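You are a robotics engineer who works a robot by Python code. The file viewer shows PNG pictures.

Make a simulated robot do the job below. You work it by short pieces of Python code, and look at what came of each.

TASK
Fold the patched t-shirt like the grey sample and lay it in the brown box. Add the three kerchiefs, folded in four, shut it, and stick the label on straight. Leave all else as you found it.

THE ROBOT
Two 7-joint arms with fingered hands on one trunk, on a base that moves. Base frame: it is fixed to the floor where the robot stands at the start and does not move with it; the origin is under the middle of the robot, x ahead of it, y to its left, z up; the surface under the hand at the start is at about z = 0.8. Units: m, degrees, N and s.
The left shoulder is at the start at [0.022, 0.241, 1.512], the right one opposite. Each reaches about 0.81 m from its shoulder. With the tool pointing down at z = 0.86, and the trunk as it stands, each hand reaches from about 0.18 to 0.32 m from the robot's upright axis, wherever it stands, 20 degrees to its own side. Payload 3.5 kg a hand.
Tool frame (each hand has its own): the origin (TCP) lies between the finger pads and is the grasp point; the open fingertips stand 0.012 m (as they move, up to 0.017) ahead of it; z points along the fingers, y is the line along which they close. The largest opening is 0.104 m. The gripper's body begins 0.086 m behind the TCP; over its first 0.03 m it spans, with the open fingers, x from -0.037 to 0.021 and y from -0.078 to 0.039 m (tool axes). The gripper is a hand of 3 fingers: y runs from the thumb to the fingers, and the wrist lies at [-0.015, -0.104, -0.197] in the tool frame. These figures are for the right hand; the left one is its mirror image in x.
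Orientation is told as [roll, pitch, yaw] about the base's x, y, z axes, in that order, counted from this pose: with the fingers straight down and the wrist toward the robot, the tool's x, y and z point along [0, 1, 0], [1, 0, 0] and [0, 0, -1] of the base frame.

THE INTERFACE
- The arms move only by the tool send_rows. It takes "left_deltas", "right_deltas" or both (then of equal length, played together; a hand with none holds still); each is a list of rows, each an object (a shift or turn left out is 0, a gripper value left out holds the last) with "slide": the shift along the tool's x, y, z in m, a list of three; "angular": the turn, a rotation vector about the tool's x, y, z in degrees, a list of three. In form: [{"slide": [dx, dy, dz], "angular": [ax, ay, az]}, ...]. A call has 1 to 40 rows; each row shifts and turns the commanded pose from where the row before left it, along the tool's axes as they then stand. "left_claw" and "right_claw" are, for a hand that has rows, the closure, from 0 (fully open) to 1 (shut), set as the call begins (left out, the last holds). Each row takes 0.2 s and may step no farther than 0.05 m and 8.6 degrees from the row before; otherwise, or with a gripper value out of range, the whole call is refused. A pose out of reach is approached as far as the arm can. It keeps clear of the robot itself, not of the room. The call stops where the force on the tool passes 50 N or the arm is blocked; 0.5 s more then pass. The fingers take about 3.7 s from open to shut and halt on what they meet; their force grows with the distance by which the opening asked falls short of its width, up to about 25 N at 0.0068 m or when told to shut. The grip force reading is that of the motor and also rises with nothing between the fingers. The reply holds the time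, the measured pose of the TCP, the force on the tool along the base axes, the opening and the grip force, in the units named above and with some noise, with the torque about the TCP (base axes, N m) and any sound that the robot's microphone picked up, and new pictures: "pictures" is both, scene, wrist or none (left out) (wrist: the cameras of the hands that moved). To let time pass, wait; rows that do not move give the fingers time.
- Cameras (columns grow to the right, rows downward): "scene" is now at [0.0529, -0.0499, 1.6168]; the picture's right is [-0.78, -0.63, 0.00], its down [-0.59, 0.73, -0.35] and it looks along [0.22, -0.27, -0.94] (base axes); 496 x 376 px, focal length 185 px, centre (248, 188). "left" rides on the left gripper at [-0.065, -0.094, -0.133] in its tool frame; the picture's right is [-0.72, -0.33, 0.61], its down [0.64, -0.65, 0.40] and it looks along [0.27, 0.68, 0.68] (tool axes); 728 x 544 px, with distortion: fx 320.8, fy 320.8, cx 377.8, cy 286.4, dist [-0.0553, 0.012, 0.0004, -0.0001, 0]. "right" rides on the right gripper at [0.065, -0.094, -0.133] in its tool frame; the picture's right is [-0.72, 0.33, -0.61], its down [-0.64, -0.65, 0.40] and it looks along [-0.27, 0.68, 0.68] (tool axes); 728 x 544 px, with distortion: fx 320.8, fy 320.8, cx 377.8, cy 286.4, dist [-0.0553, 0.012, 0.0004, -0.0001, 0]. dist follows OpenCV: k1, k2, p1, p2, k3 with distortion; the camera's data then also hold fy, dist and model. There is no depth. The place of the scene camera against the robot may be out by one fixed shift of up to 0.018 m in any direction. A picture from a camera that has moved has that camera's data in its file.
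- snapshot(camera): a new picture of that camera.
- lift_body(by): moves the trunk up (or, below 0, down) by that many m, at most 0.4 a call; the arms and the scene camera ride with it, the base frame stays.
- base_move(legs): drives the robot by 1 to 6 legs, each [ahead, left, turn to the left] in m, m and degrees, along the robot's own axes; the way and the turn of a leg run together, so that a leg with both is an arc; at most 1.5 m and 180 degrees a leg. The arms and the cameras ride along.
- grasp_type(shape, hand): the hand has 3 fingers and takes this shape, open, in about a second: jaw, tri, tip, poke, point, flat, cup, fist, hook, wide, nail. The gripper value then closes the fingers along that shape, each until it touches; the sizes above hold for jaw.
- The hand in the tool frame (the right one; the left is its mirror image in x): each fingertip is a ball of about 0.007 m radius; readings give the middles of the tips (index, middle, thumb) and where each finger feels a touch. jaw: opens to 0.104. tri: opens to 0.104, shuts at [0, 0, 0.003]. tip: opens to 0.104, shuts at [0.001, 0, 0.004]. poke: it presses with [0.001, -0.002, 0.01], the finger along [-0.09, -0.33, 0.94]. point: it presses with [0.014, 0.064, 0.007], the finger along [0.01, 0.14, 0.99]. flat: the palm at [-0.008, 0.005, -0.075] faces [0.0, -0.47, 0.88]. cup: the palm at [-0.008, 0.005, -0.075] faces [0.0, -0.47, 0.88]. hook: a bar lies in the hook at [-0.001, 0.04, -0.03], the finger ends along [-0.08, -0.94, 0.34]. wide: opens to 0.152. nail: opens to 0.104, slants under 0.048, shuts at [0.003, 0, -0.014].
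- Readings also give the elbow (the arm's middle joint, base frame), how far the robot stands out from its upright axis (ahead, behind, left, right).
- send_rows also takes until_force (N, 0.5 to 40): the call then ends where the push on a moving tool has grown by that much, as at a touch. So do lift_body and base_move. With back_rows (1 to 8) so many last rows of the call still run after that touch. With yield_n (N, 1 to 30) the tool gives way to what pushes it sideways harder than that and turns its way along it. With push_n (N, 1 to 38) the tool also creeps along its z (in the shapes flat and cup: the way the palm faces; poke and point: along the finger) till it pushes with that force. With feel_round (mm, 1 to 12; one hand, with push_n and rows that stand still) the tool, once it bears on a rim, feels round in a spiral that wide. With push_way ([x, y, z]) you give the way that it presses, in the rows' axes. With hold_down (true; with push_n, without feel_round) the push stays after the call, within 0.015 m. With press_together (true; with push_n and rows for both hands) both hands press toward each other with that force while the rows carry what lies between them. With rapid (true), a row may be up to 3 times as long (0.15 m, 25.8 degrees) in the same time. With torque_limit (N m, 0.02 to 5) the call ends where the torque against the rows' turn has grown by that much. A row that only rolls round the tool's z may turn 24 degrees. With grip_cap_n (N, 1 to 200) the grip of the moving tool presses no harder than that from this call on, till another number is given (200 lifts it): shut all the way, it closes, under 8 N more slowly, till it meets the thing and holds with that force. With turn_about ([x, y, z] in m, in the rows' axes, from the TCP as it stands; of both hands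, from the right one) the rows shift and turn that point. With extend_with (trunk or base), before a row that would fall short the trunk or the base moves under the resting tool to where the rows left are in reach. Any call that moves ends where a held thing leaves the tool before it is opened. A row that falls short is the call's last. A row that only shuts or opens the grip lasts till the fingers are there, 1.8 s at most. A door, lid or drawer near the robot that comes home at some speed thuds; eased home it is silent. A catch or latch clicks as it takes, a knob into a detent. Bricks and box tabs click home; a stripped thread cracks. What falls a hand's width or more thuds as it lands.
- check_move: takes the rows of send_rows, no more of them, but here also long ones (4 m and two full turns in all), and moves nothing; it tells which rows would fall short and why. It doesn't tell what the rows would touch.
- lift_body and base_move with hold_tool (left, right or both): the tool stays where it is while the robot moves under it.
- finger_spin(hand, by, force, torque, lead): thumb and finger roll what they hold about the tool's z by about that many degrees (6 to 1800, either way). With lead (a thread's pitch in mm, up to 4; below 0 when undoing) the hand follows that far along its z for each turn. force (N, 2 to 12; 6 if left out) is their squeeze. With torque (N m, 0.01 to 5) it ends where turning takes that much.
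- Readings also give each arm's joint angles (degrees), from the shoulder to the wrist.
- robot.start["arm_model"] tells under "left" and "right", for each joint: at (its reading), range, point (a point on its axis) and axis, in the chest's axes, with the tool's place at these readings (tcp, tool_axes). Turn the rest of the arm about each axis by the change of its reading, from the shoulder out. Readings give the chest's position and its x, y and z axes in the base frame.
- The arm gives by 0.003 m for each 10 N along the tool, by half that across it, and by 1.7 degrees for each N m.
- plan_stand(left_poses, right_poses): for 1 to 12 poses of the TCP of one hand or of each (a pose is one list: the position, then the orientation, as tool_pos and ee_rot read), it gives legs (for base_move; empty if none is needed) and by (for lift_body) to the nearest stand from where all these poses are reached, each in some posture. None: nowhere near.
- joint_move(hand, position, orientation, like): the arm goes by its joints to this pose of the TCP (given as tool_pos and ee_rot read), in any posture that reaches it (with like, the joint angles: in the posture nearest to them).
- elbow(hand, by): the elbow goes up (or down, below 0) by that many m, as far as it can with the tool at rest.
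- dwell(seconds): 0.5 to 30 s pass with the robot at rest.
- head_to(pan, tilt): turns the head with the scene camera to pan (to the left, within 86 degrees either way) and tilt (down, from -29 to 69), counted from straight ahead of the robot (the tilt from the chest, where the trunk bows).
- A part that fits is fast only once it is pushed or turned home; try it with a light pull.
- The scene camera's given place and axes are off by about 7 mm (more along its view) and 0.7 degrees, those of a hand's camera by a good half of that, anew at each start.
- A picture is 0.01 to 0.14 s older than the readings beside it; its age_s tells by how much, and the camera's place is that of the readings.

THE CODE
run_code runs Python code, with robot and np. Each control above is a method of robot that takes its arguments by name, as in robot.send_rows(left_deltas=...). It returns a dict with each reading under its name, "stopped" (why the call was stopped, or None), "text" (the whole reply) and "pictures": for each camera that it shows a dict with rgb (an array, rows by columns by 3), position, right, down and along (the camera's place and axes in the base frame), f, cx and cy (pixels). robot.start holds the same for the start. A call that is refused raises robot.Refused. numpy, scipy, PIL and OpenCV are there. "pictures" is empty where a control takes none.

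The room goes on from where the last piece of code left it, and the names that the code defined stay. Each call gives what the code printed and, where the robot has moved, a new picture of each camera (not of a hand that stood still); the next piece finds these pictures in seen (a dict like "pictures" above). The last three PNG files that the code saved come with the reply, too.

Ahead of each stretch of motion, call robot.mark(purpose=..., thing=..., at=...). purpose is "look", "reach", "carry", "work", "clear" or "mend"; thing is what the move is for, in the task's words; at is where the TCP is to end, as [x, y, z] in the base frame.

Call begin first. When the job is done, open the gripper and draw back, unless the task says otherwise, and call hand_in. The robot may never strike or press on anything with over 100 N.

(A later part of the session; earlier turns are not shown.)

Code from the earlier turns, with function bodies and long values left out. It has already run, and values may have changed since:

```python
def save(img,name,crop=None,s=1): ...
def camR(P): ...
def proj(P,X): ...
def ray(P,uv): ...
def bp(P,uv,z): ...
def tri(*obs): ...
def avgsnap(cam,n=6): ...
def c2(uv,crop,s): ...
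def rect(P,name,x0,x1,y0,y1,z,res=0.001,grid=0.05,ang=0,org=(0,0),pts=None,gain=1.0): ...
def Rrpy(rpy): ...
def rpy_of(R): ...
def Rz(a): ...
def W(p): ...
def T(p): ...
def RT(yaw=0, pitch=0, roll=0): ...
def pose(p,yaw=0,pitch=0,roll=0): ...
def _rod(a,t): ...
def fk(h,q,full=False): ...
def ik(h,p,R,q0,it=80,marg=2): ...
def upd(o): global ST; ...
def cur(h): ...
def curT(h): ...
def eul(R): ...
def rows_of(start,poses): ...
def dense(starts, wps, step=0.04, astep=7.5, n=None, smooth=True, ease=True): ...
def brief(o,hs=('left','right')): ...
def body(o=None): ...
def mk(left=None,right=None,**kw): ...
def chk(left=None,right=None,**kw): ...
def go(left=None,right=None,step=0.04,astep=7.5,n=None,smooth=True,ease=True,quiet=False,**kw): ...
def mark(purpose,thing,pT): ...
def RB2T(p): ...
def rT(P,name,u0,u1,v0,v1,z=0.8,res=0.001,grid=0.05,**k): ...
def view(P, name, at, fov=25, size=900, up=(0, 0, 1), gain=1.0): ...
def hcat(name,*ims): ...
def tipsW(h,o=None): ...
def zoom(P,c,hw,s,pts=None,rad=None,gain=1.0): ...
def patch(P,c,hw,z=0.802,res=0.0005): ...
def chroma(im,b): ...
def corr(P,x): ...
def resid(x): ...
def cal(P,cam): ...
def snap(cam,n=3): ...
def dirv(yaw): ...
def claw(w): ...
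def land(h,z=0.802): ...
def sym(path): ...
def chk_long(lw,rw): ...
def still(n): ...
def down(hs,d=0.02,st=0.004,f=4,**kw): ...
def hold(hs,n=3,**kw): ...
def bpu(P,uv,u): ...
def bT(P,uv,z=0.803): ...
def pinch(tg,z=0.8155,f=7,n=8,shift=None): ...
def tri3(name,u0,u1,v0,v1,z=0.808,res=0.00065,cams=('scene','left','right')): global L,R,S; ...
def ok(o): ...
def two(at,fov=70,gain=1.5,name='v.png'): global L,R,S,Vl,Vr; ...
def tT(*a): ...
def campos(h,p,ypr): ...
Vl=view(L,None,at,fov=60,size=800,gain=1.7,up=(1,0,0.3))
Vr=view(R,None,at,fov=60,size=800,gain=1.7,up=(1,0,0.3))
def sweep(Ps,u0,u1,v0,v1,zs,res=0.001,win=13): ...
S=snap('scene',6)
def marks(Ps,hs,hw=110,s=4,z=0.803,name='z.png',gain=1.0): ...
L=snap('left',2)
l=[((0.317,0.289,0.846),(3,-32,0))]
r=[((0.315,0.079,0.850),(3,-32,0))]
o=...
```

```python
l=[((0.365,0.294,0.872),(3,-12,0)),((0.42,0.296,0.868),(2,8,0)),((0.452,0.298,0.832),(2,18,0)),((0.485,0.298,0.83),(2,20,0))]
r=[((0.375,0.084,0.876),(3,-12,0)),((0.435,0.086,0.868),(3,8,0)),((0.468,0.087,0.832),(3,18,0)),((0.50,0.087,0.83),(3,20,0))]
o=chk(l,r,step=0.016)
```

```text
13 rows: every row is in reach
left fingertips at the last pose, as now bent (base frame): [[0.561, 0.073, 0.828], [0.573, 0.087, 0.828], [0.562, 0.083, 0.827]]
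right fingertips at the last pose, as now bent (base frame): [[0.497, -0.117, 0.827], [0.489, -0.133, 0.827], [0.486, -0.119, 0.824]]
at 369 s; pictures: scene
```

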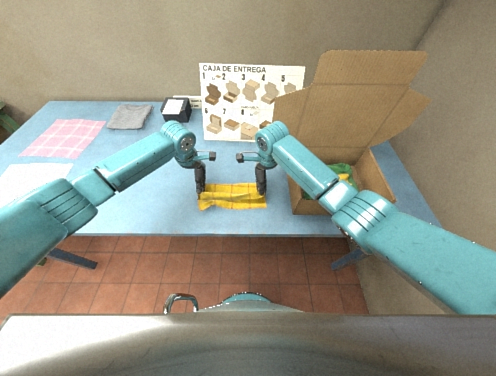

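```python
mark('mend','yellow kerchief',(0.452,0.298,0.828))
l=[((0.365,0.294,0.870),(3,-12,0)),((0.42,0.296,0.864),(2,8,0)),((0.452,0.297,0.828),(2,16,0))]
r=[((0.375,0.084,0.872),(3,-12,0)),((0.435,0.086,0.864),(3,8,0)),((0.469,0.087,0.828),(3,16,0))]
o=go(l,r,step=0.018,left_claw=1,right_claw=1)
if not o['stopped']:
    mark('clear','yellow kerchief',(0.39,0.30,0.85))
    o=go([((0.458,0.297,0.826),(2,14,0)),((0.495,0.297,0.826),(2,12,0))],[((0.475,0.087,0.826),(3,14,0)),((0.512,0.088,0.826),(3,12,0))],n=8,left_claw=claw(0.036),right_claw=claw(0.036))
    o=go([((0.485,0.297,0.86),(2,8,0)),((0.42,0.296,0.865),(3,2,0)),((0.384,0.295,0.84),(4,0,0))],[((0.50,0.087,0.86),(3,8,0)),((0.44,0.082,0.865),(3,2,0)),((0.40,0.078,0.84),(4,0,0))],step=0.022,left_claw=claw(0.036),right_claw=claw(0.036))
tri3('t.png',0.23,0.55,0.03,0.36,z=0.804,res=0.00055)
```

```text
t=372.6 stopped=None
 left T=[0.4524 0.2973 0.828 ] ypr=[ 2.  16.  -0.1] F=[ 0.3  0.3 -0.1] w=0.0000 gf=24.7 q=[ 46  24 -63  69   0 -44  66]
 right T=[0.4693 0.0868 0.8281] ypr=[ 3.  15.8 -0.3] F=[-0.2  0.1  0.9] w=0.0000 gf=24.6 q=[ 47  -1 -52  49 -12 -43  59]
 left joints allow a turn about the tool's z of: [40.0, -80.0] | right joints allow a turn about the tool's z of: [30.0, -30.0]
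t=375.0 stopped=None
 left T=[0.4889 0.2971 0.8261] ypr=[ 2.  12.1 -0. ] F=[ 0.   0.7 -0.6] w=0.0367 gf=0.0 q=[ 54  17 -64  52  11 -38  57]
 right T=[0.5026 0.0877 0.8264] ypr=[ 2.9 12.6  0.2] F=[0.  0.2 0.5] w=0.0358 gf=0.1 q=[ 63 -15 -62   8   4 -24  58]
 right hand out of reach, approached as far as the arm can: row 7 (row 7: the arm is stretched; short by 0.003 m and 0.0 degrees) | left joints allow a turn about the tool's z of: [20.0, -50.0] | right joints allow a turn about the tool's z of: [0.0, 0.0]
t=376.9 stopped=None
 left T=[0.3842 0.2948 0.8394] ypr=[4.1 0.1 0.1] F=[-0.2  0.   1. ] w=0.0367 gf=0.1 q=[ 48  29 -64  84  20 -63  59]
 right T=[0.3999 0.078  0.8399] ypr=[4.1 0.4 0. ] F=[ 0.2 -0.2  1.2] w=0.0358 gf=0.0 q=[ 54  11 -70  70  18 -62  59]
 left joints allow a turn about the tool's z of: [90.0, -90.0] | right joints allow a turn about the tool's z of: [60.0, -80.0]
at 377 s; pictures: scene, right, left, t.png
```

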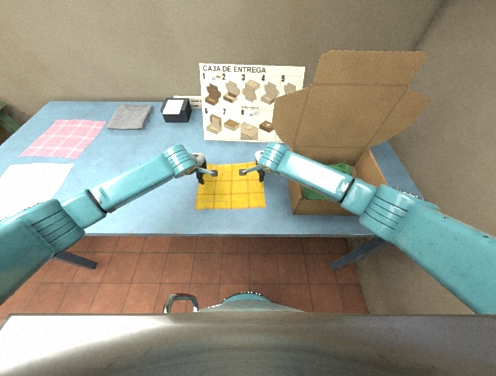

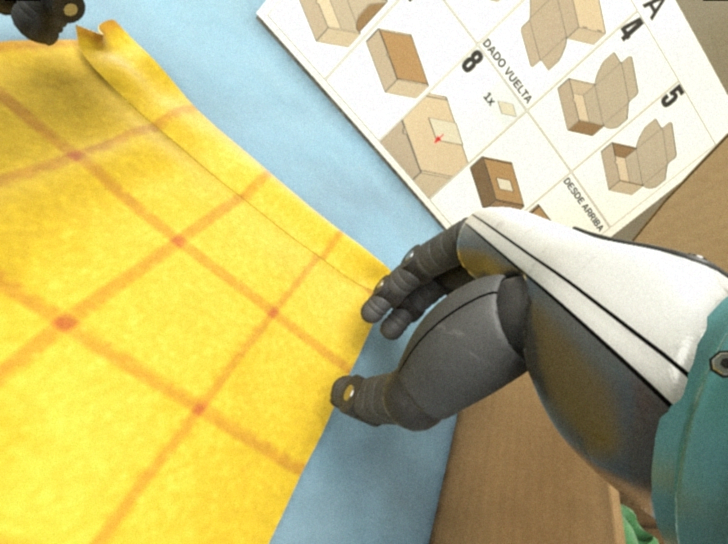

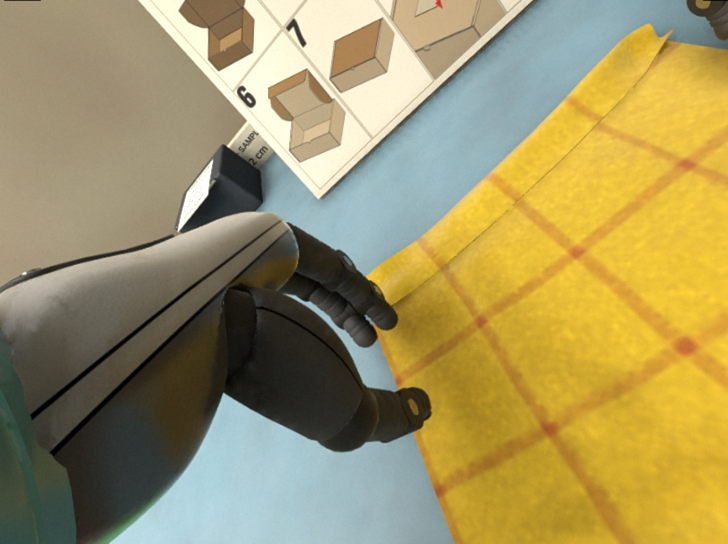

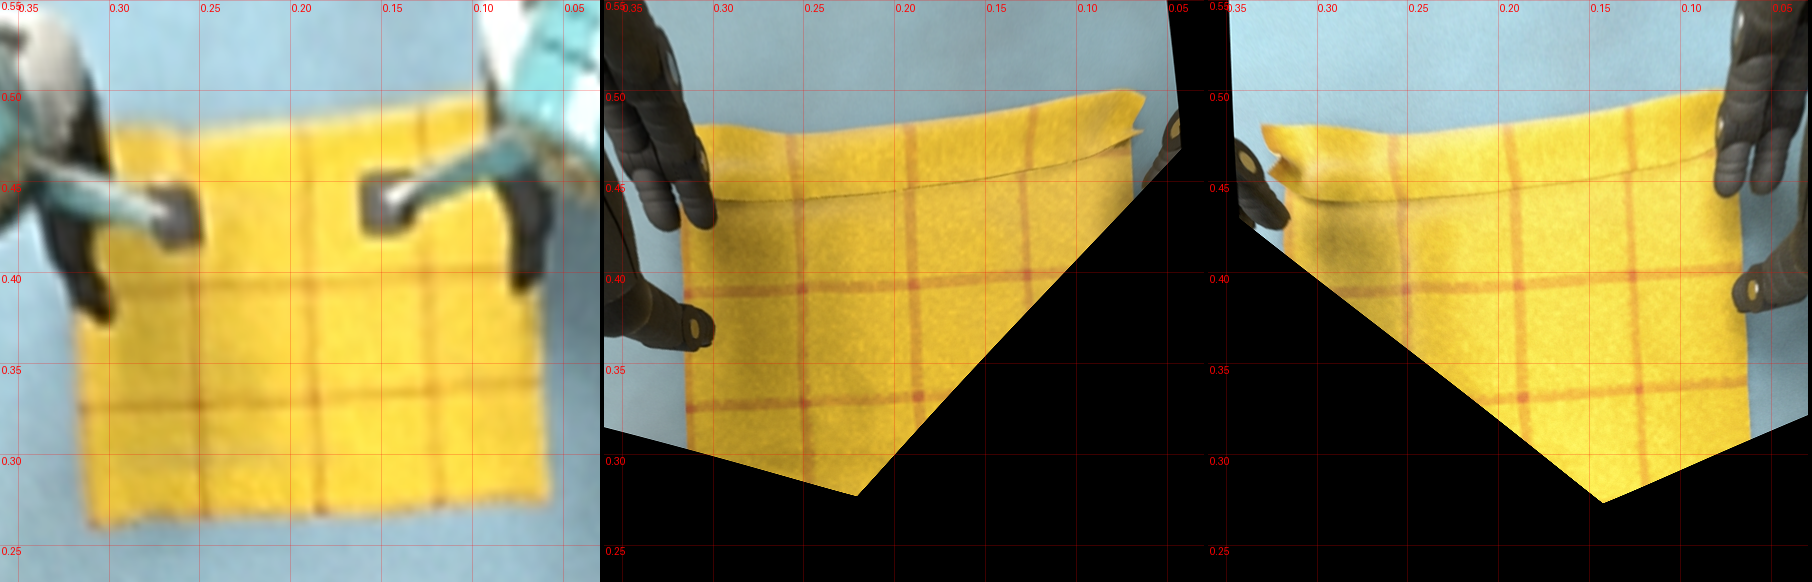

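```python
mark('reach','yellow kerchief',(0.386,0.298,0.813))
o=pinch({'left':(0.386,0.298),'right':(0.3985,0.085)},z=0.8145,f=7,n=8,shift={'left':(0,-0.003),'right':(0,0.003)})
if o['right_finger_force']>15 and o['left_finger_force']>15:
    mark('work','yellow kerchief',(0.385,0.297,0.94))
    vc=0.1915
    l,r=sym([(0.39,0.104,0.86,0,0,0),(0.385,0.1055,0.945,0,0,0)])
    o=go(l,r,step=0.018,left_claw=1,right_claw=1)
two((0.38,0.19,0.87),fov=90,gain=1.0)
Vs=view(S,'t.png',(0.38,0.19,0.87),fov=40,size=800,gain=1.0)
```

```text
pressed [('left', 0.8122, 6.6, 0.037), ('right', 0.8124, 7.1, 0.0361)]
t=381.3 stopped=None
 left T=[0.3857 0.2953 0.8131] ypr=[ 4.   0.2 -0.1] F=[-1.1 -0.2  5.3] w=0.0000 gf=24.8 q=[ 46  27 -64  78  18 -58  59]
 right T=[0.3991 0.0889 0.8132] ypr=[4.1 0.4 0.1] F=[-1.   0.7  7.3] w=0.0000 gf=24.5 q=[ 52   8 -70  62  15 -58  59]
 left_mean force: [-1.51, 1.24, 7.22] | right_mean force: [-1.19, 0.1, 7.36] | left joints allow a turn about the tool's z of: [40.0, -80.0] | right joints allow a turn about the tool's z of: [50.0, -40.0]
t=383.7 stopped=None
 left T=[0.3851 0.2969 0.9419] ypr=[ 0.1 -0.   0. ] F=[-0.1 -0.4 -0.2] w=0.0000 gf=25.3 q=[ 56  34 -60  96  30 -74  52]
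 right T=[0.3851 0.0847 0.9417] ypr=[ 0.1 -0.5 -0.1] F=[-0.1  0.6  0. ] w=0.0000 gf=24.8 q=[ 59  13 -64  86  21 -83  61]
 left joints allow a turn about the tool's z of: [110.0, -110.0] | right joints allow a turn about the tool's z of: [80.0, -100.0]
at 390 s; pictures: scene, right, left, v.png, t.png
```

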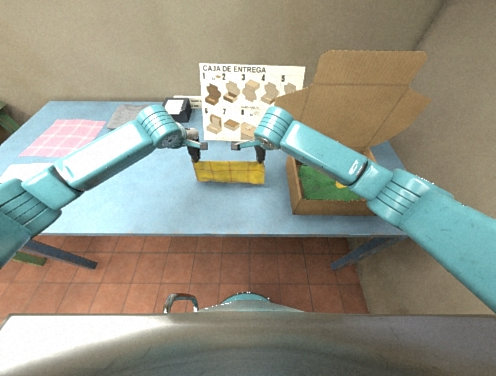

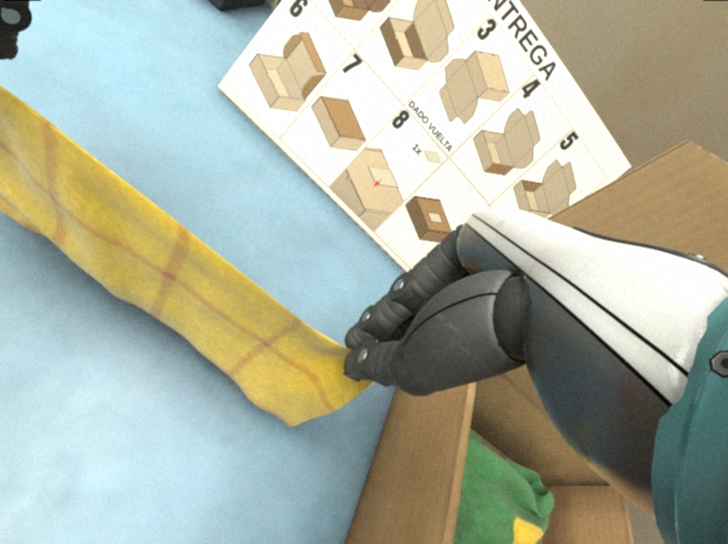

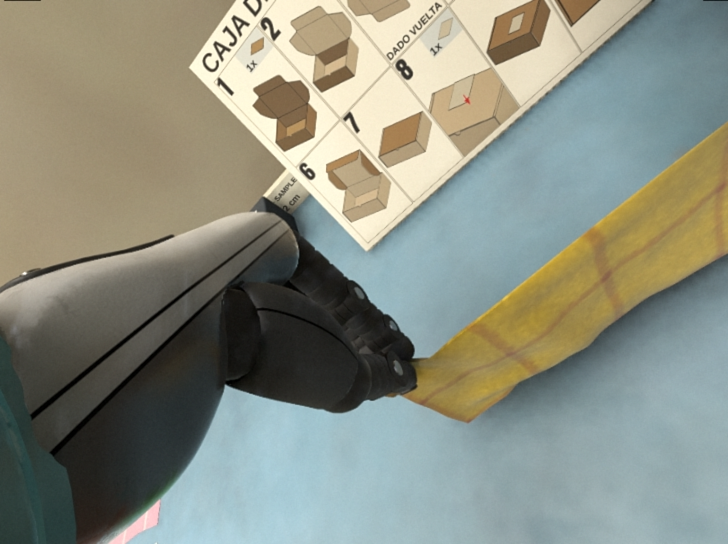

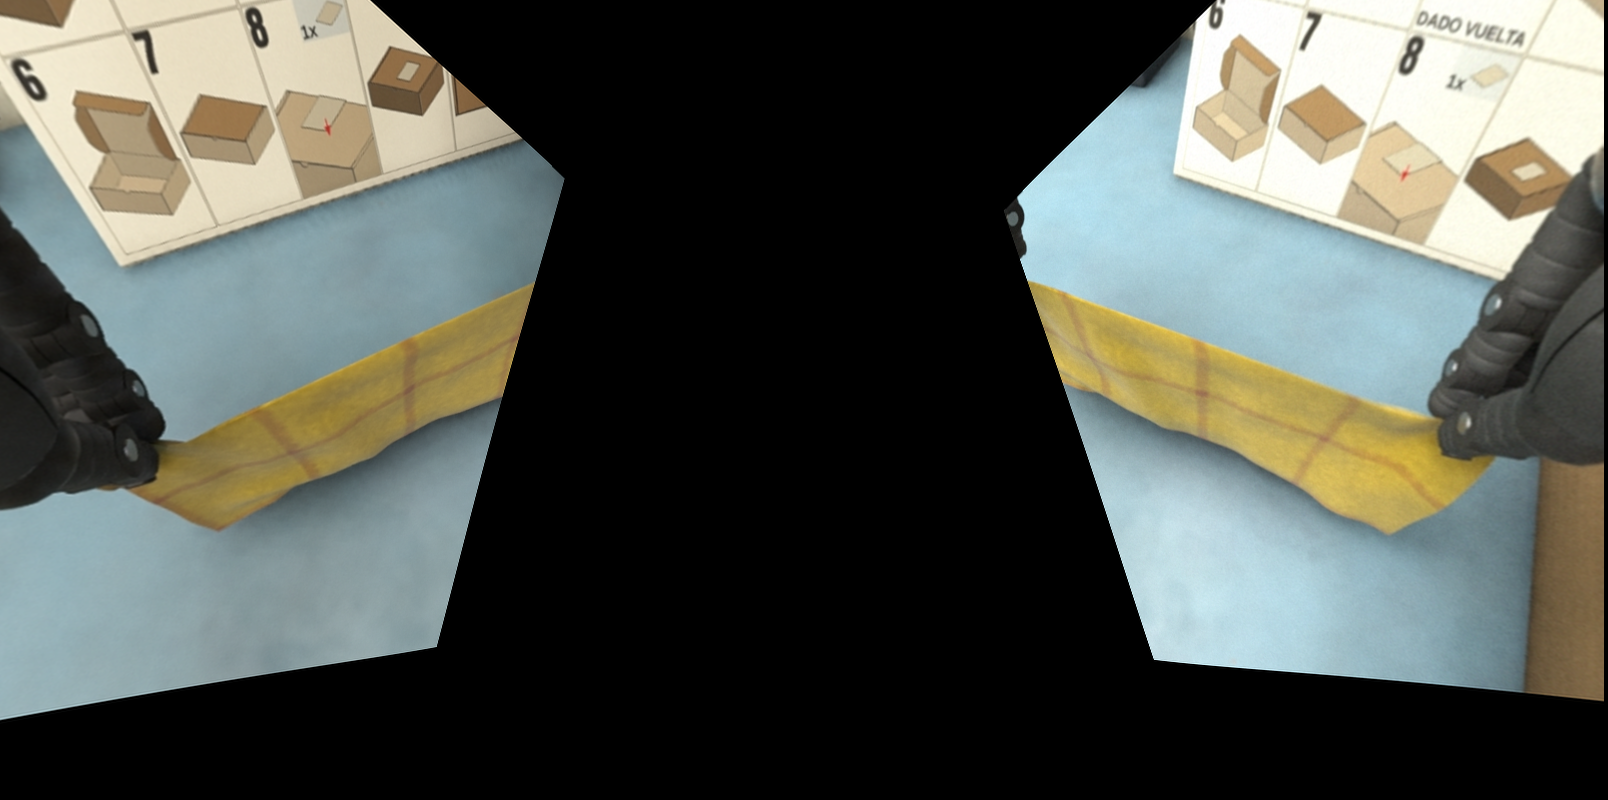

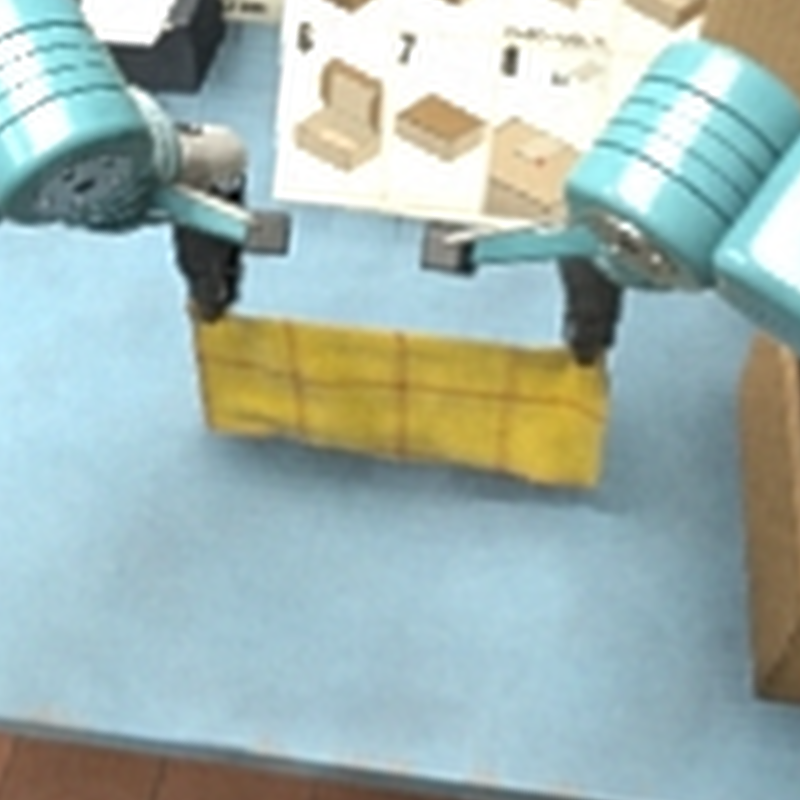

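```python
print('top',tT((Vl,(411,338)),(Vr,(398,340))))
print('line',tT((Vl,(410,389)),(Vr,(398,393)),(Vs,(402,389))))
print('bottom',tT((Vl,(411,432)),(Vr,(398,436)),(Vs,(401,455))))
print('BL',tT((Vl,(219,530)),(Vs,(210,432))),'BR',tT((Vr,(586,534)),(Vs,(596,486))))
print('lineL',tT((Vl,(293,452)),(Vr,(286,361)),(Vs,(297,371))),'lineR',tT((Vr,(522,441)),(Vs,(509,399))))
```

```text
top (array([0.374 , 0.1883, 0.9394]), [array([-0.1, -0.2]), array([-0.1,  0.1])])
line (array([0.3743, 0.1878, 0.8896]), [array([-0.9,  2.3]), array([1.5, 1.4]), array([ 0.2, -2.2])])
bottom (array([0.3731, 0.1873, 0.8263]), [array([-2.5,  2.6]), array([1.5, 2.6]), array([ 1.4, -3.1])])
BL (array([0.3735, 0.3164, 0.8207]), [array([-0.1,  0. ]), array([0.1, 0. ])]) BR (array([0.3612, 0.0634, 0.8321]), [array([ 0.7, -0.1]), array([-0.5,  0.3])])
lineL (array([0.3674, 0.25  , 0.8976]), [array([2.4, 0.5]), array([-1.5, -5.7]), array([0.8, 3.3])]) lineR (array([0.3747, 0.1229, 0.8901]), [array([-0.7,  0. ]), array([ 0.5, -0.2])])
at 390 s; pictures: none, as the robot has not moved
```

```python
mark('work','yellow kerchief',(0.385,0.27,0.824))
vc=0.165
def lay_path(v0,v1,h,pts):
    l=[];r=[]
    for f,u,z,p in pts:
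        v=v0+(v1-v0)*f; l.append(((u,v+h,z),(0,p,0))); r.append(((u,v-h,z),(0,p,0)))
    return l,r
l,r=lay_path(0.191,0.165,0.1055,[(0.5,0.32,0.958,3),(1,0.258,0.952,5),(1,0.275,0.922,3),(1,0.33,0.868,-8),(1,0.372,0.832,-17),(1,0.385,0.823,-20)])
o=chk(l,r,step=0.016)
if ok(o):
    o=go(l,r,step=0.016,left_claw=1,right_claw=1)
tri3('t.png',0.20,0.46,0.0,0.33,z=0.807,res=0.00055)
```

```text
20 rows: every row is in reach
left fingertips at the last pose, as now bent (base frame): [[0.459, 0.087, 0.819], [0.465, 0.1, 0.819], [0.452, 0.098, 0.823]]
right fingertips at the last pose, as now bent (base frame): [[0.381, -0.095, 0.818], [0.373, -0.109, 0.82], [0.368, -0.096, 0.822]]
t=395.8 stopped=None
 left T=[0.3857 0.2705 0.8241] ypr=[ -0.1 -20.2  -0.1] F=[-1.1 -0.9  1. ] w=0.0000 gf=25.3 q=[ 58  16 -63  57  43 -68  37]
 right T=[0.3857 0.0597 0.823 ] ypr=[ -0.3 -19.9  -0.2] F=[-0.2  0.1  0.4] w=0.0000 gf=25.5 q=[ 58   4 -63  49  36 -70  43]
 left joints allow a turn about the tool's z of: [50.0, -50.0] | right joints allow a turn about the tool's z of: [30.0, -50.0]
at 401 s; pictures: scene, right, left, t.png
```

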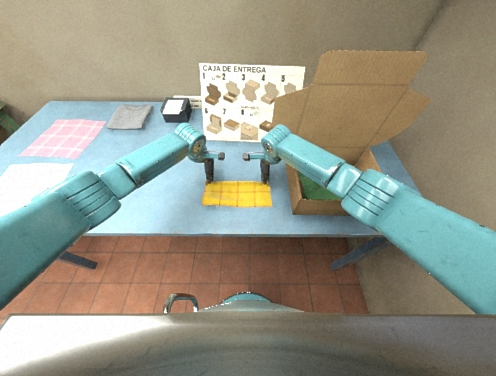

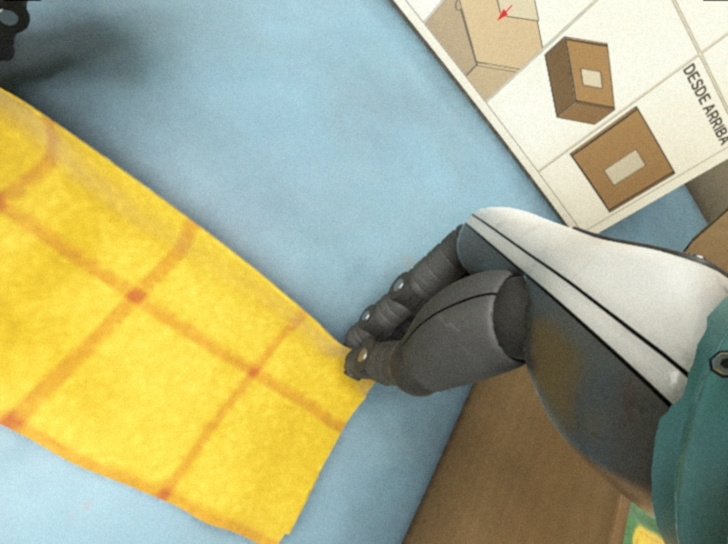

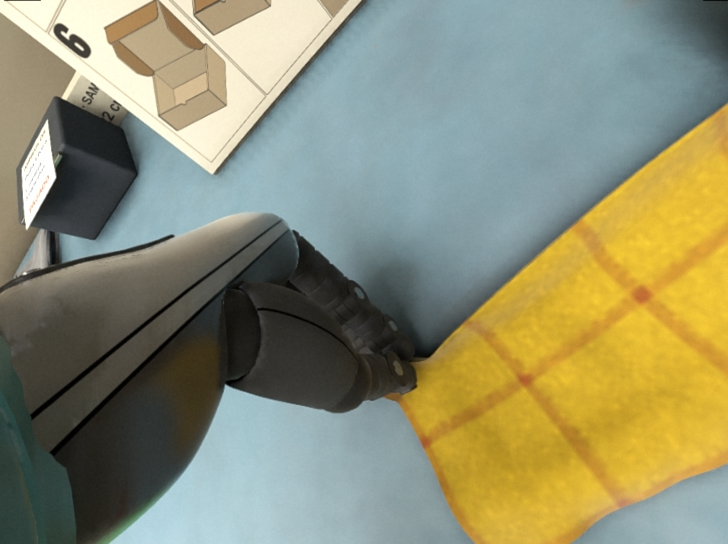

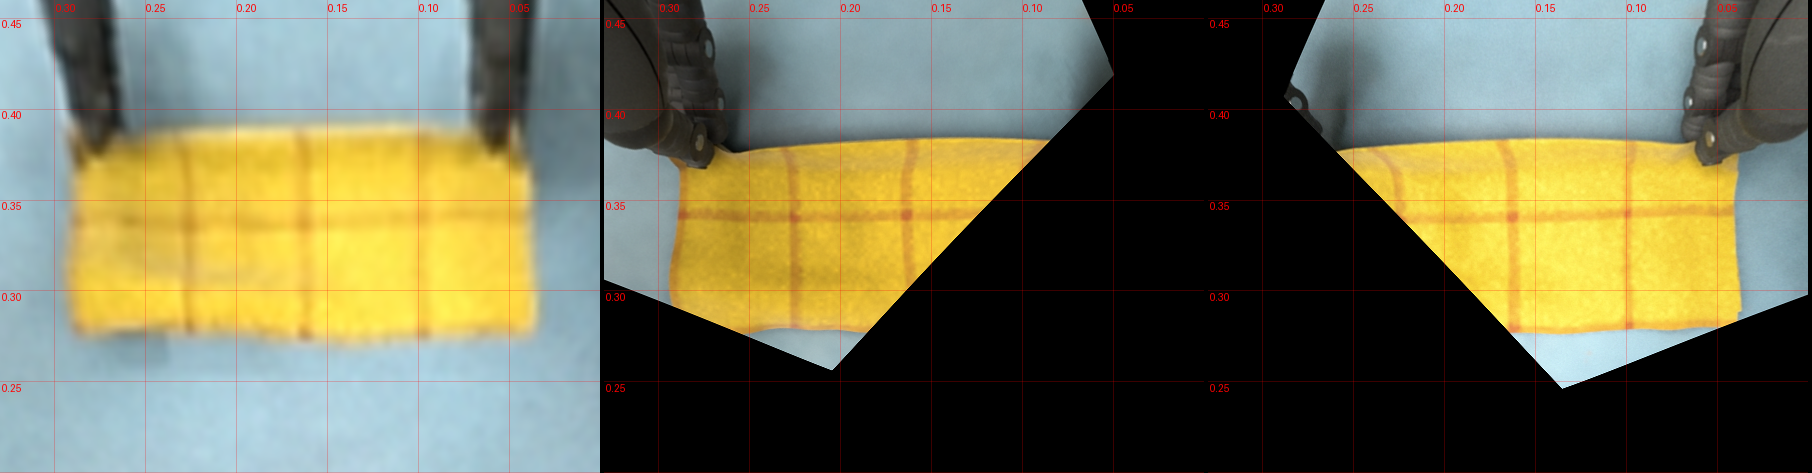

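```python
for (ul,ur) in ((0.298,0.378),(0.378,0.298)):
    l=[((0.40,0.275,0.826),(0,-16,0)),((0.39,0.28,0.875),(-25,-5,0)),((ul,0.24,0.87),(-70,0,0)),((ul,0.165,0.84),(-90,0,0)),((ul,0.165,0.814),(-90,0,0)),((ul,0.165,0.95),(-90,0,0))]
    r=[((0.40,0.06,0.826),(0,-16,0)),((0.39,0.075,0.875),(25,-5,0)),((ur,0.11,0.87),(70,0,0)),((ur,0.165,0.84),(90,0,0)),((ur,0.165,0.814),(90,0,0)),((ur,0.165,0.95),(90,0,0))]
    o=chk(l,r,step=0.03)
```

```text
20 rows: right hand would fall short: row 14, 15 (row 14: the arm is stretched; short by 0.024 m and 3.0 degrees; another posture of the arm reaches the last pose; with extend_with the robot looks for a place from which the rows are in reach)
left fingertips at the last pose, as now bent (base frame): [[0.332, 0.031, 0.945], [0.345, 0.026, 0.945], [0.343, 0.04, 0.945]]
right fingertips at the last pose, as now bent (base frame): [[0.407, 0.005, 0.946], [0.422, -0.004, 0.947], [0.409, -0.008, 0.946]]
20 rows: left hand would fall short: row 15 (row 15: the arm is stretched; short by 0.004 m and 0.0 degrees; another posture of the arm reaches the last pose; with extend_with the robot looks for a place from which the rows are in reach)
left fingertips at the last pose, as now bent (base frame): [[0.405, -0.001, 0.945], [0.418, -0.006, 0.945], [0.416, 0.007, 0.945]]
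right fingertips at the last pose, as now bent (base frame): [[0.334, 0.037, 0.946], [0.348, 0.028, 0.947], [0.336, 0.024, 0.946]]
at 406 s; pictures: scene
```

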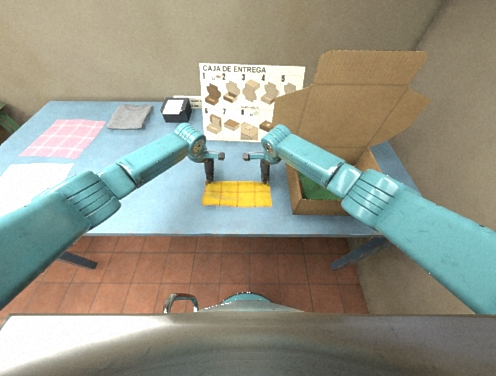

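```python
mark('clear','yellow kerchief',(0.40,0.27,0.83))
cw=claw(0.036)
o=go([((0.404,0.2705,0.825),(0,-14,0))],[((0.404,0.0597,0.825),(0,-14,0))],n=6,left_claw=cw,right_claw=cw)
mark('reach','yellow kerchief',(0.378,0.165,0.85))
l=[((0.40,0.265,0.865),(-20,-6,0)),((0.34,0.19,0.875),(-65,0,0)),((0.308,0.115,0.85),(-90,0,0))]
r=[((0.385,0.06,0.865),(20,-6,0)),((0.28,0.075,0.875),(65,0,0)),((0.228,0.115,0.85),(90,0,0))]
o=chk(l,r,step=0.03)
if ok(o):
    o=go(l,r,step=0.03,left_claw=cw,right_claw=cw)
    o=upd(robot.base_move(legs=[[0.071,0.049,0]])); brief(o); body()
tri3('t.png',0.22,0.46,0.0,0.33,z=0.807,res=0.00055)
```

```text
t=408.5 stopped=None
 left T=[0.4034 0.2699 0.8239] ypr=[ -0.1 -13.8   0.1] F=[-1.1 -0.4  0.7] w=0.0372 gf=0.0 q=[ 56  17 -64  59  38 -63  40]
 right T=[0.4035 0.0594 0.8242] ypr=[  0.2 -14.1   0.1] F=[-0.1  0.1  0.7] w=0.0361 gf=0.1 q=[ 58   5 -64  51  32 -65  46]
 left joints allow a turn about the tool's z of: [50.0, -50.0] | right joints allow a turn about the tool's z of: [30.0, -50.0]
13 rows: every row is in reach
left fingertips at the last pose, as now bent (base frame): [[0.313, -0.039, 0.846], [0.329, -0.046, 0.846], [0.339, 0.005, 0.847]]
right fingertips at the last pose, as now bent (base frame): [[0.26, 0.039, 0.846], [0.276, 0.032, 0.846], [0.245, -0.01, 0.847]]
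t=411.6 stopped=None
 left T=[0.3087 0.1153 0.85  ] ypr=[-90.1  -0.    0. ] F=[0.  0.9 0.6] w=0.0372 gf=0.1 q=[ 58  13 -70  65  82 -58 -54]
 right T=[0.2285 0.1158 0.8502] ypr=[90.2  0.1 -0.1] F=[ 1.  -0.2  0.5] w=0.0361 gf=0.1 q=[ 55  26 -79  92  74 -51 -33]
 left joints allow a turn about the tool's z of: [30.0, -90.0] | right joints allow a turn about the tool's z of: [140.0, -70.0]
t=413.0 stopped=None
 left T=[0.3781 0.1655 0.8496] ypr=[-90.  -0.   0.] F=[-0.4  0.   0.1] w=0.0372 gf=0.1 q=[ 58  13 -70  65  82 -58 -53]
 right T=[0.2977 0.1656 0.8496] ypr=[90.1  0.1 -0.1] F=[0.2 0.1 0.8] w=0.0361 gf=0.1 q=[ 55  26 -79  92  74 -51 -33]
base T [-0.102  0.163  0.   ] hd 1.1 chest T [-0.073  0.166  1.271] axes [[0.9185, -0.3868, -0.0819], [0.3881, 0.9216, -0.0003], [0.0756, -0.0315, 0.9966]] travel [-0.365, 0.389] out [0.55, 0.24, 0.36, 0.41] elbows [0.187 0.453 1.097] [ 0.173 -0.178  1.093]
at 413 s; pictures: scene, right, left, t.png
```

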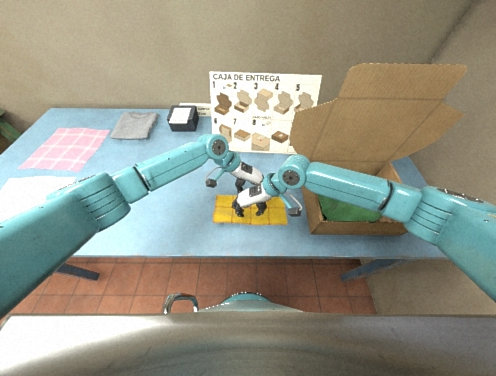

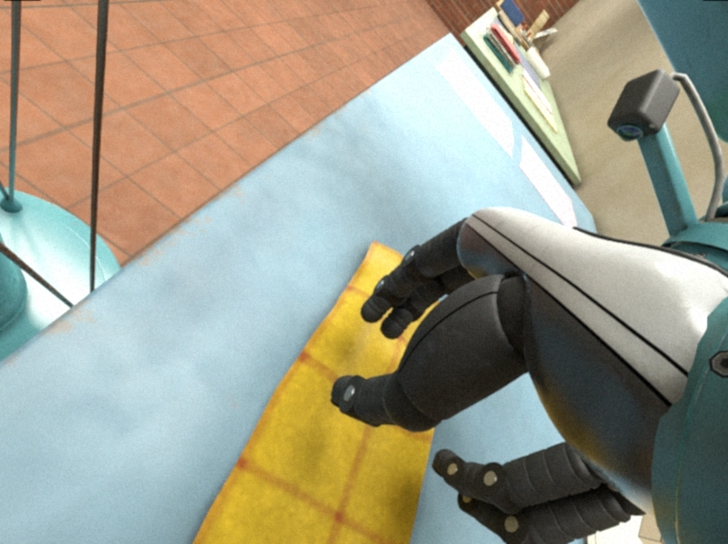

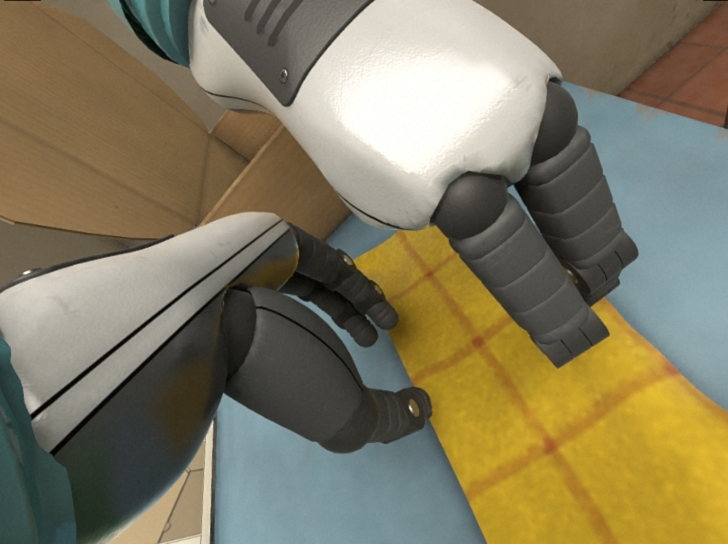

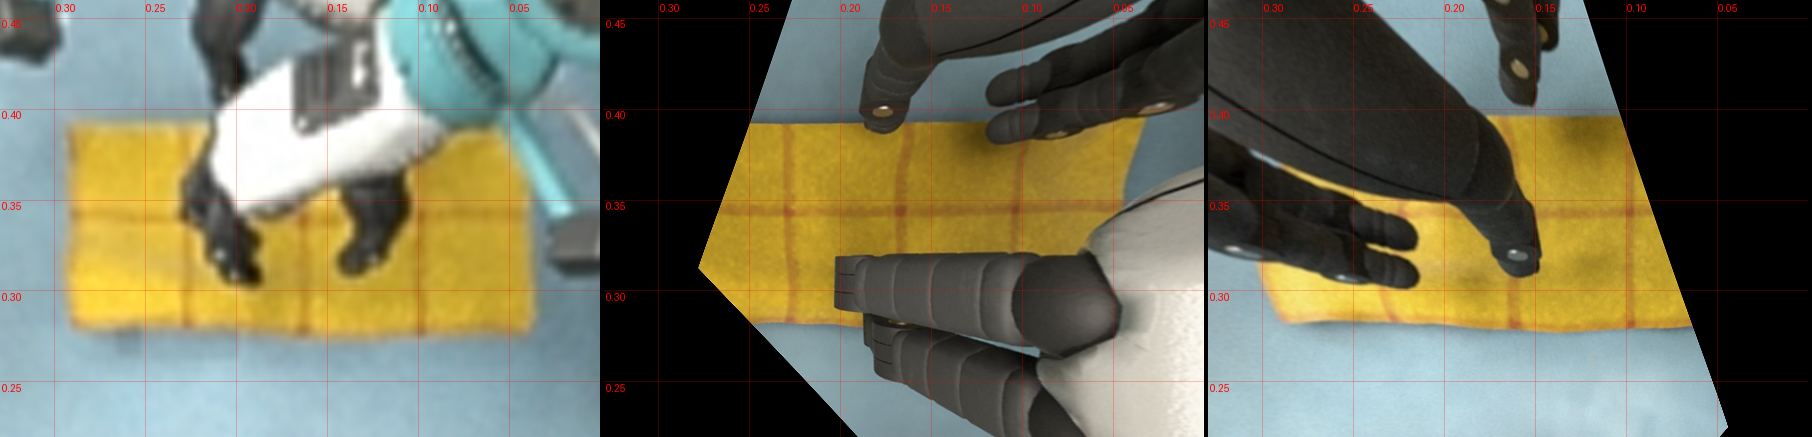

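```python
R=snap('right',5)
V1=view(R,None,(0.285,0.22,0.807),fov=45,size=900,gain=0.95,up=(1,0,0.5));V2=view(R,None,(0.285,0.11,0.807),fov=55,size=900,gain=0.95,up=(1,0,0.5)); hcat('v.png',V1,V2)
print(tT((L,(478,342)),(R,(371,428))), T(R['position']))
```

```text
(array([0.3497, 0.1569, 0.7914]), [array([-5.7,  0.4]), array([-3.5, -4. ])]) [0.2327 0.0706 0.9827]
at 413 s; pictures: v.png
```

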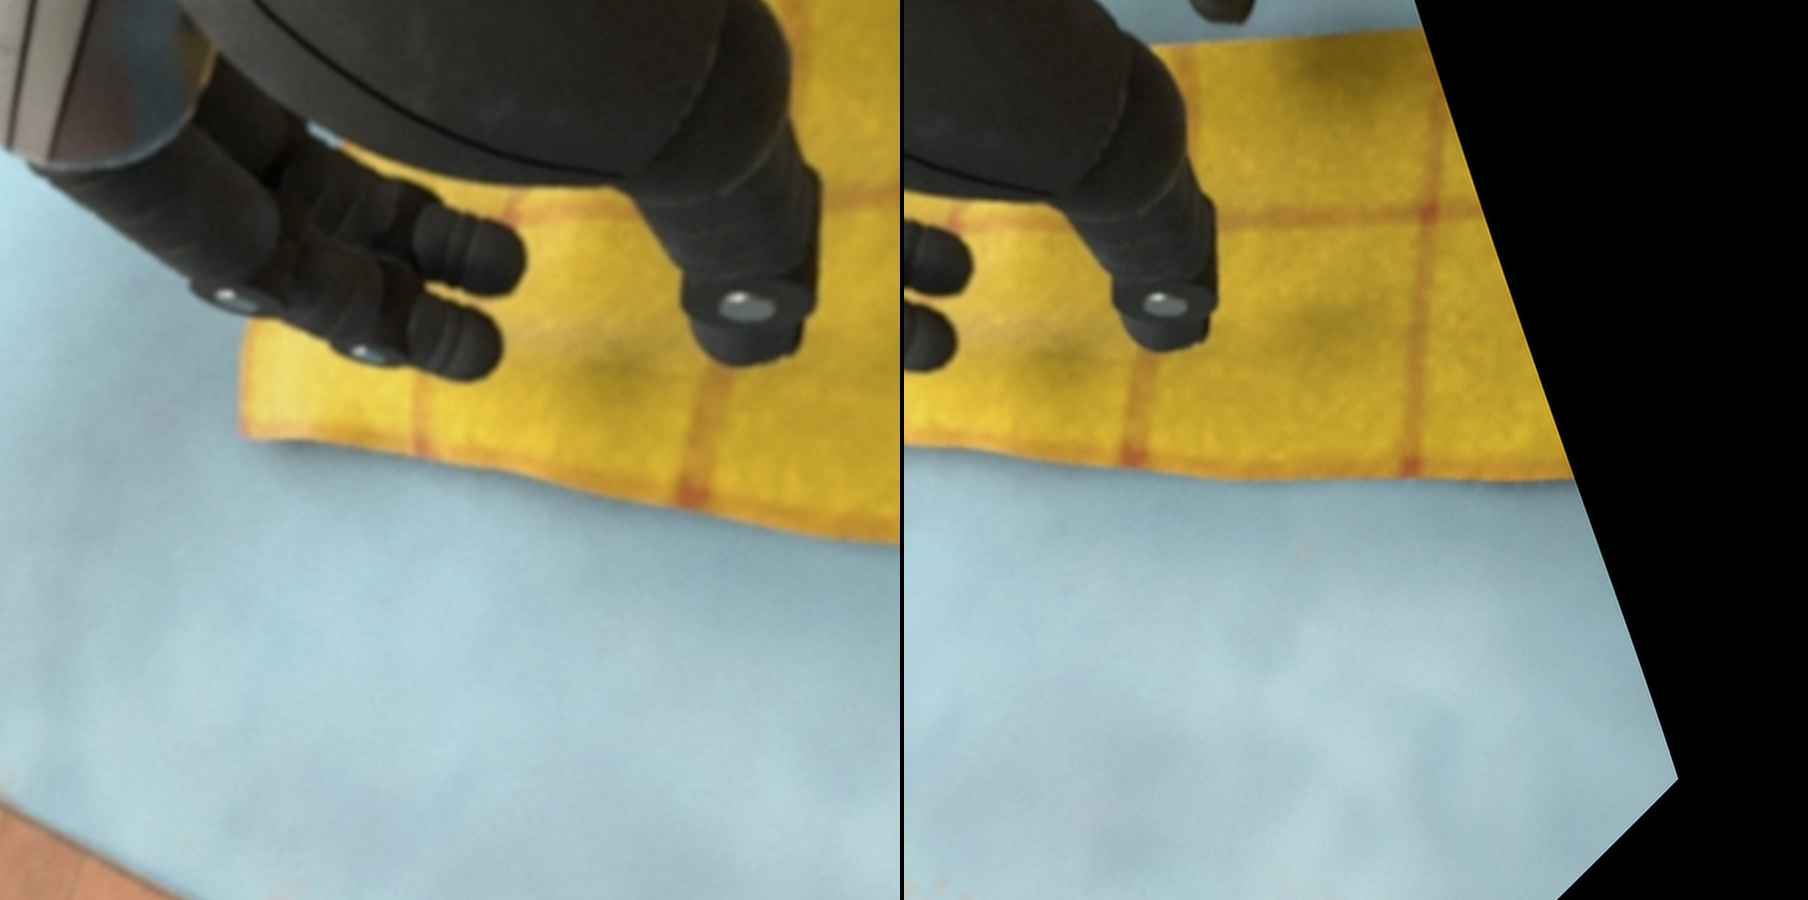

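```python
mark('reach','yellow kerchief',(0.377,0.165,0.814))
o=go([((0.377,0.165,0.822),None)],[((0.301,0.165,0.822),None)],step=0.014,left_claw=cw,right_claw=cw,quiet=True)
o=pinch({'left':None,'right':None},z=0.816,f=7,n=8,shift={'left':(-0.001,0),'right':(0.001,0)})
if o['right_finger_force']>15 and o['left_finger_force']>15:
    mark('carry','yellow kerchief',(0.39,0.165,1.05))
    o=go([((0.377,0.165,0.90),(-90,0,0)),((0.405,0.165,1.055),(-90,0,0))],[((0.301,0.165,0.90),(90,0,0)),((0.329,0.165,1.055),(90,0,0))],step=0.025,left_claw=1,right_claw=1)
two((0.35,0.165,0.99),fov=80,gain=1.0)
Vs=view(S,'t.png',(0.35,0.165,0.99),fov=36,size=800,gain=1.0)
```

```text
pressed [('left', 0.8123, 6.3, 0.0372), ('right', 0.8133, 5.0, 0.0364)]
t=418.6 stopped=None
 left T=[0.3762 0.1628 0.8135] ypr=[-90.    0.1   0.2] F=[-1.5  0.7  9.5] w=0.0000 gf=22.6 q=[ 55  10 -69  58  83 -55 -60]
 right T=[0.3025 0.1658 0.8144] ypr=[90.   0.2 -0.3] F=[2.8 0.3 6.4] w=0.0000 gf=24.6 q=[ 52  24 -79  84  75 -48 -39]
 left_mean force: [-0.18, 0.79, 7.73] | left_touch: [-, -, [-0.0029, -0.0146, 0.0142]] | right_mean force: [0.21, 0.0, 7.31] | left joints allow a turn about the tool's z of: [20.0, -90.0] | right joints allow a turn about the tool's z of: [130.0, -80.0]
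t=421.6 stopped=None
 left T=[0.4046 0.1654 1.0503] ypr=[-89.9  -0.1  -0. ] F=[-2.3 -0.7 -0.4] w=0.0000 gf=24.7 q=[ 76  15 -62  75  88 -76 -39]
 right T=[0.3291 0.1647 1.0518] ypr=[90.1  0.1  0.2] F=[2.  0.3 0.3] w=0.0000 gf=24.8 q=[ 74  26 -68 100  88 -71 -22]
 left joints allow a turn about the tool's z of: [40.0, -90.0] | right joints allow a turn about the tool's z of: [150.0, -80.0]
at 422 s; pictures: scene, right, left, v.png, t.png
```

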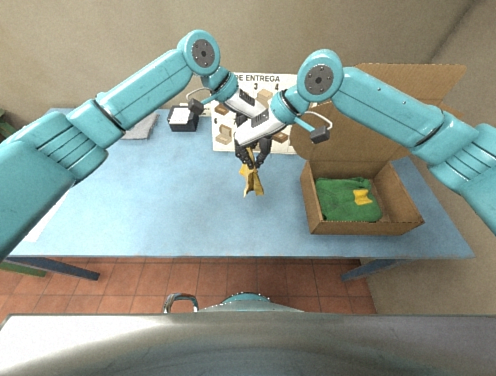

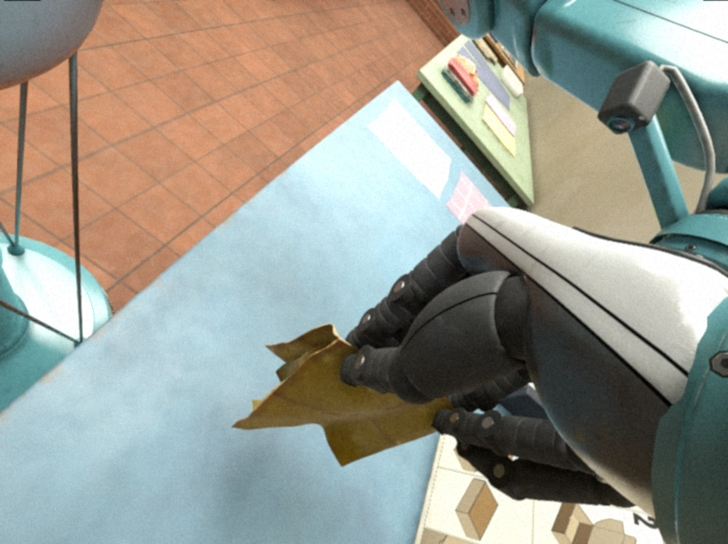

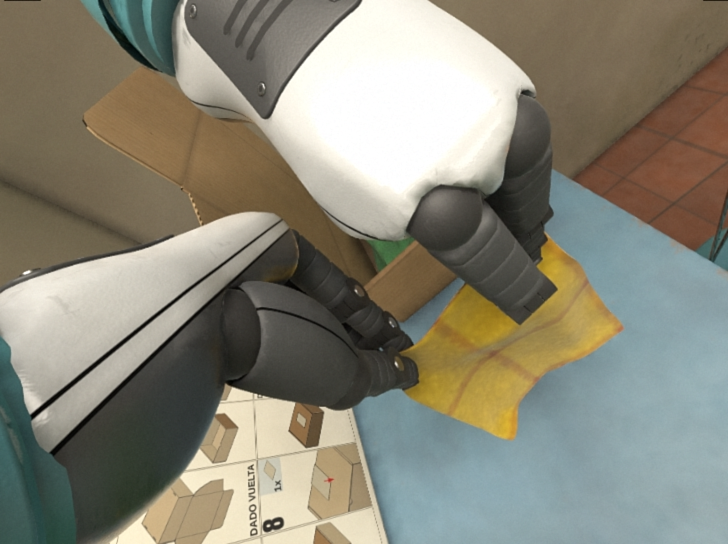

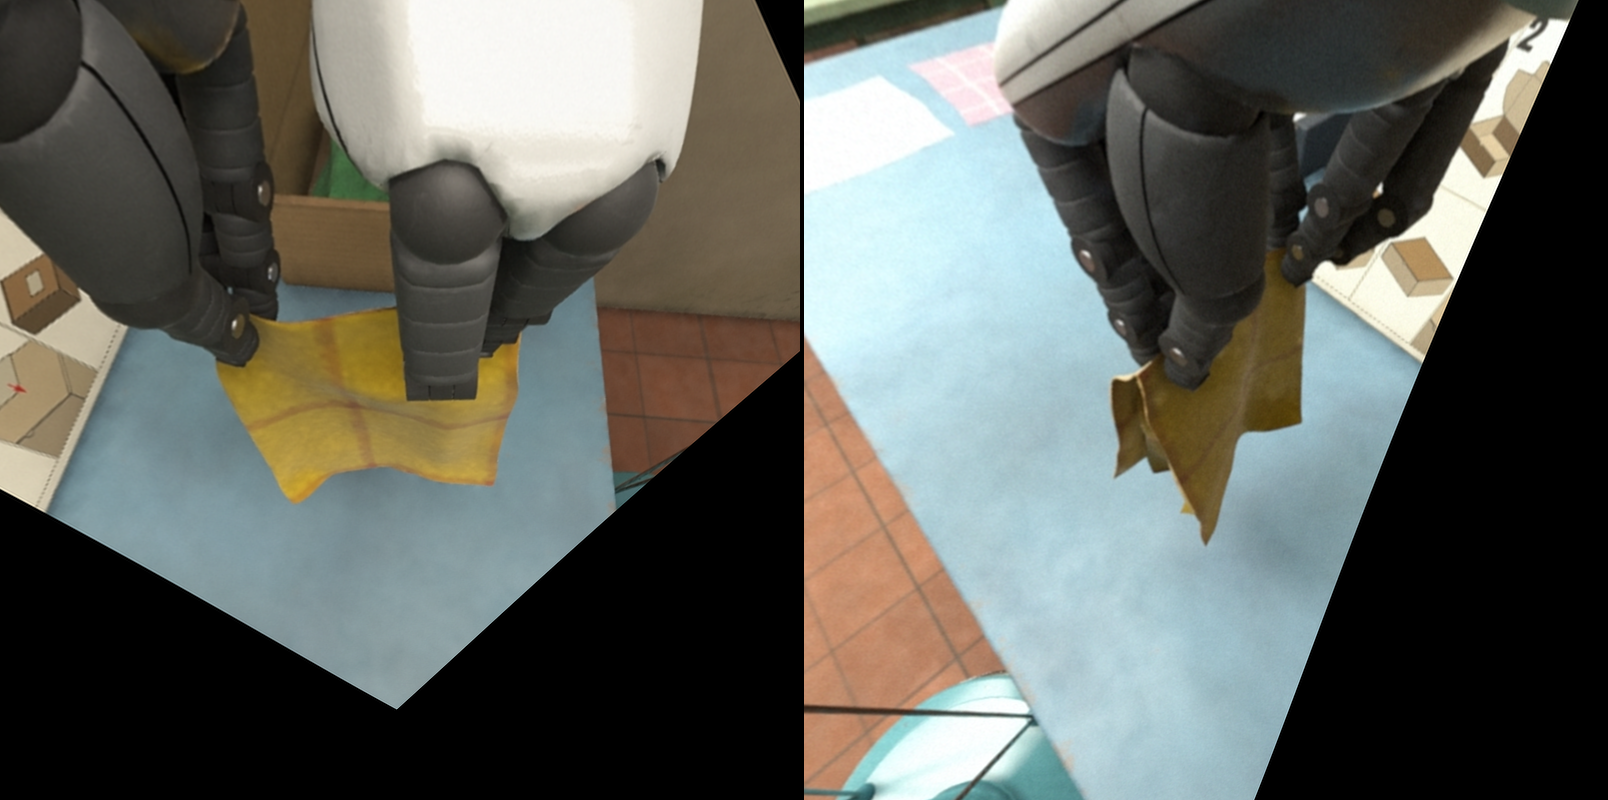

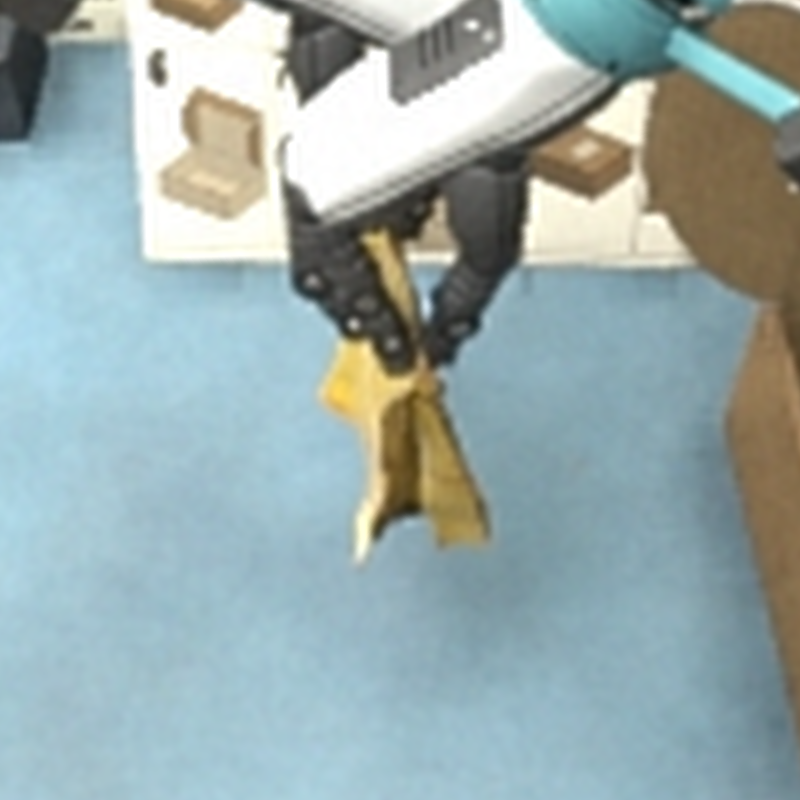

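```python
print('left half',tT((Vl,(494,484)),(Vs,(358,562))),'right half',tT((Vr,(402,545)),(Vs,(490,545))))
mark('carry','yellow kerchief',(0.405,-0.17,1.05))
o=upd(robot.base_move(legs=[[-0.006,-0.325,0]])); brief(o); body()
L=snap('left',2);R=snap('right',2);S=snap('scene',3)
Vs=view(S,'t.png',(0.35,-0.18,0.88),fov=48,size=800,gain=1.2)
rT(S,'u.png',0.2,0.52,-0.37,0.0,z=0.903,res=0.0006)
```

```text
left half (array([0.2997, 0.1845, 0.9417]), [array([-0.4, -1.2]), array([-1.4,  0.6])]) right half (array([0.3159, 0.1252, 0.9285]), [array([-0.1, -0.6]), array([0.6, 0.4])])
t=424.5 stopped=None
 left T=[ 0.402  -0.1532  1.05  ] ypr=[-89.8  -0.1   0.1] F=[-2.1 -0.4  0.4] w=0.0000 gf=25.2 q=[ 76  15 -62  75  88 -76 -39]
 right T=[ 0.3266 -0.1541  1.0517] ypr=[90.2  0.1  0.2] F=[1.9 0.4 0.7] w=0.0000 gf=24.9 q=[ 74  26 -68 100  88 -71 -22]
base T [-0.103 -0.157  0.   ] hd 1.2 chest T [-0.076 -0.155  1.271] axes [[0.9198, -0.3839, -0.0811], [0.3852, 0.9228, 0.0005], [0.0747, -0.0317, 0.9967]] travel [-0.366, 0.389] out [0.57, 0.24, 0.37, 0.42] elbows [0.224 0.145 1.185] [ 0.219 -0.5    1.183]
at 425 s; pictures: scene, right, left, t.png, u.png
```

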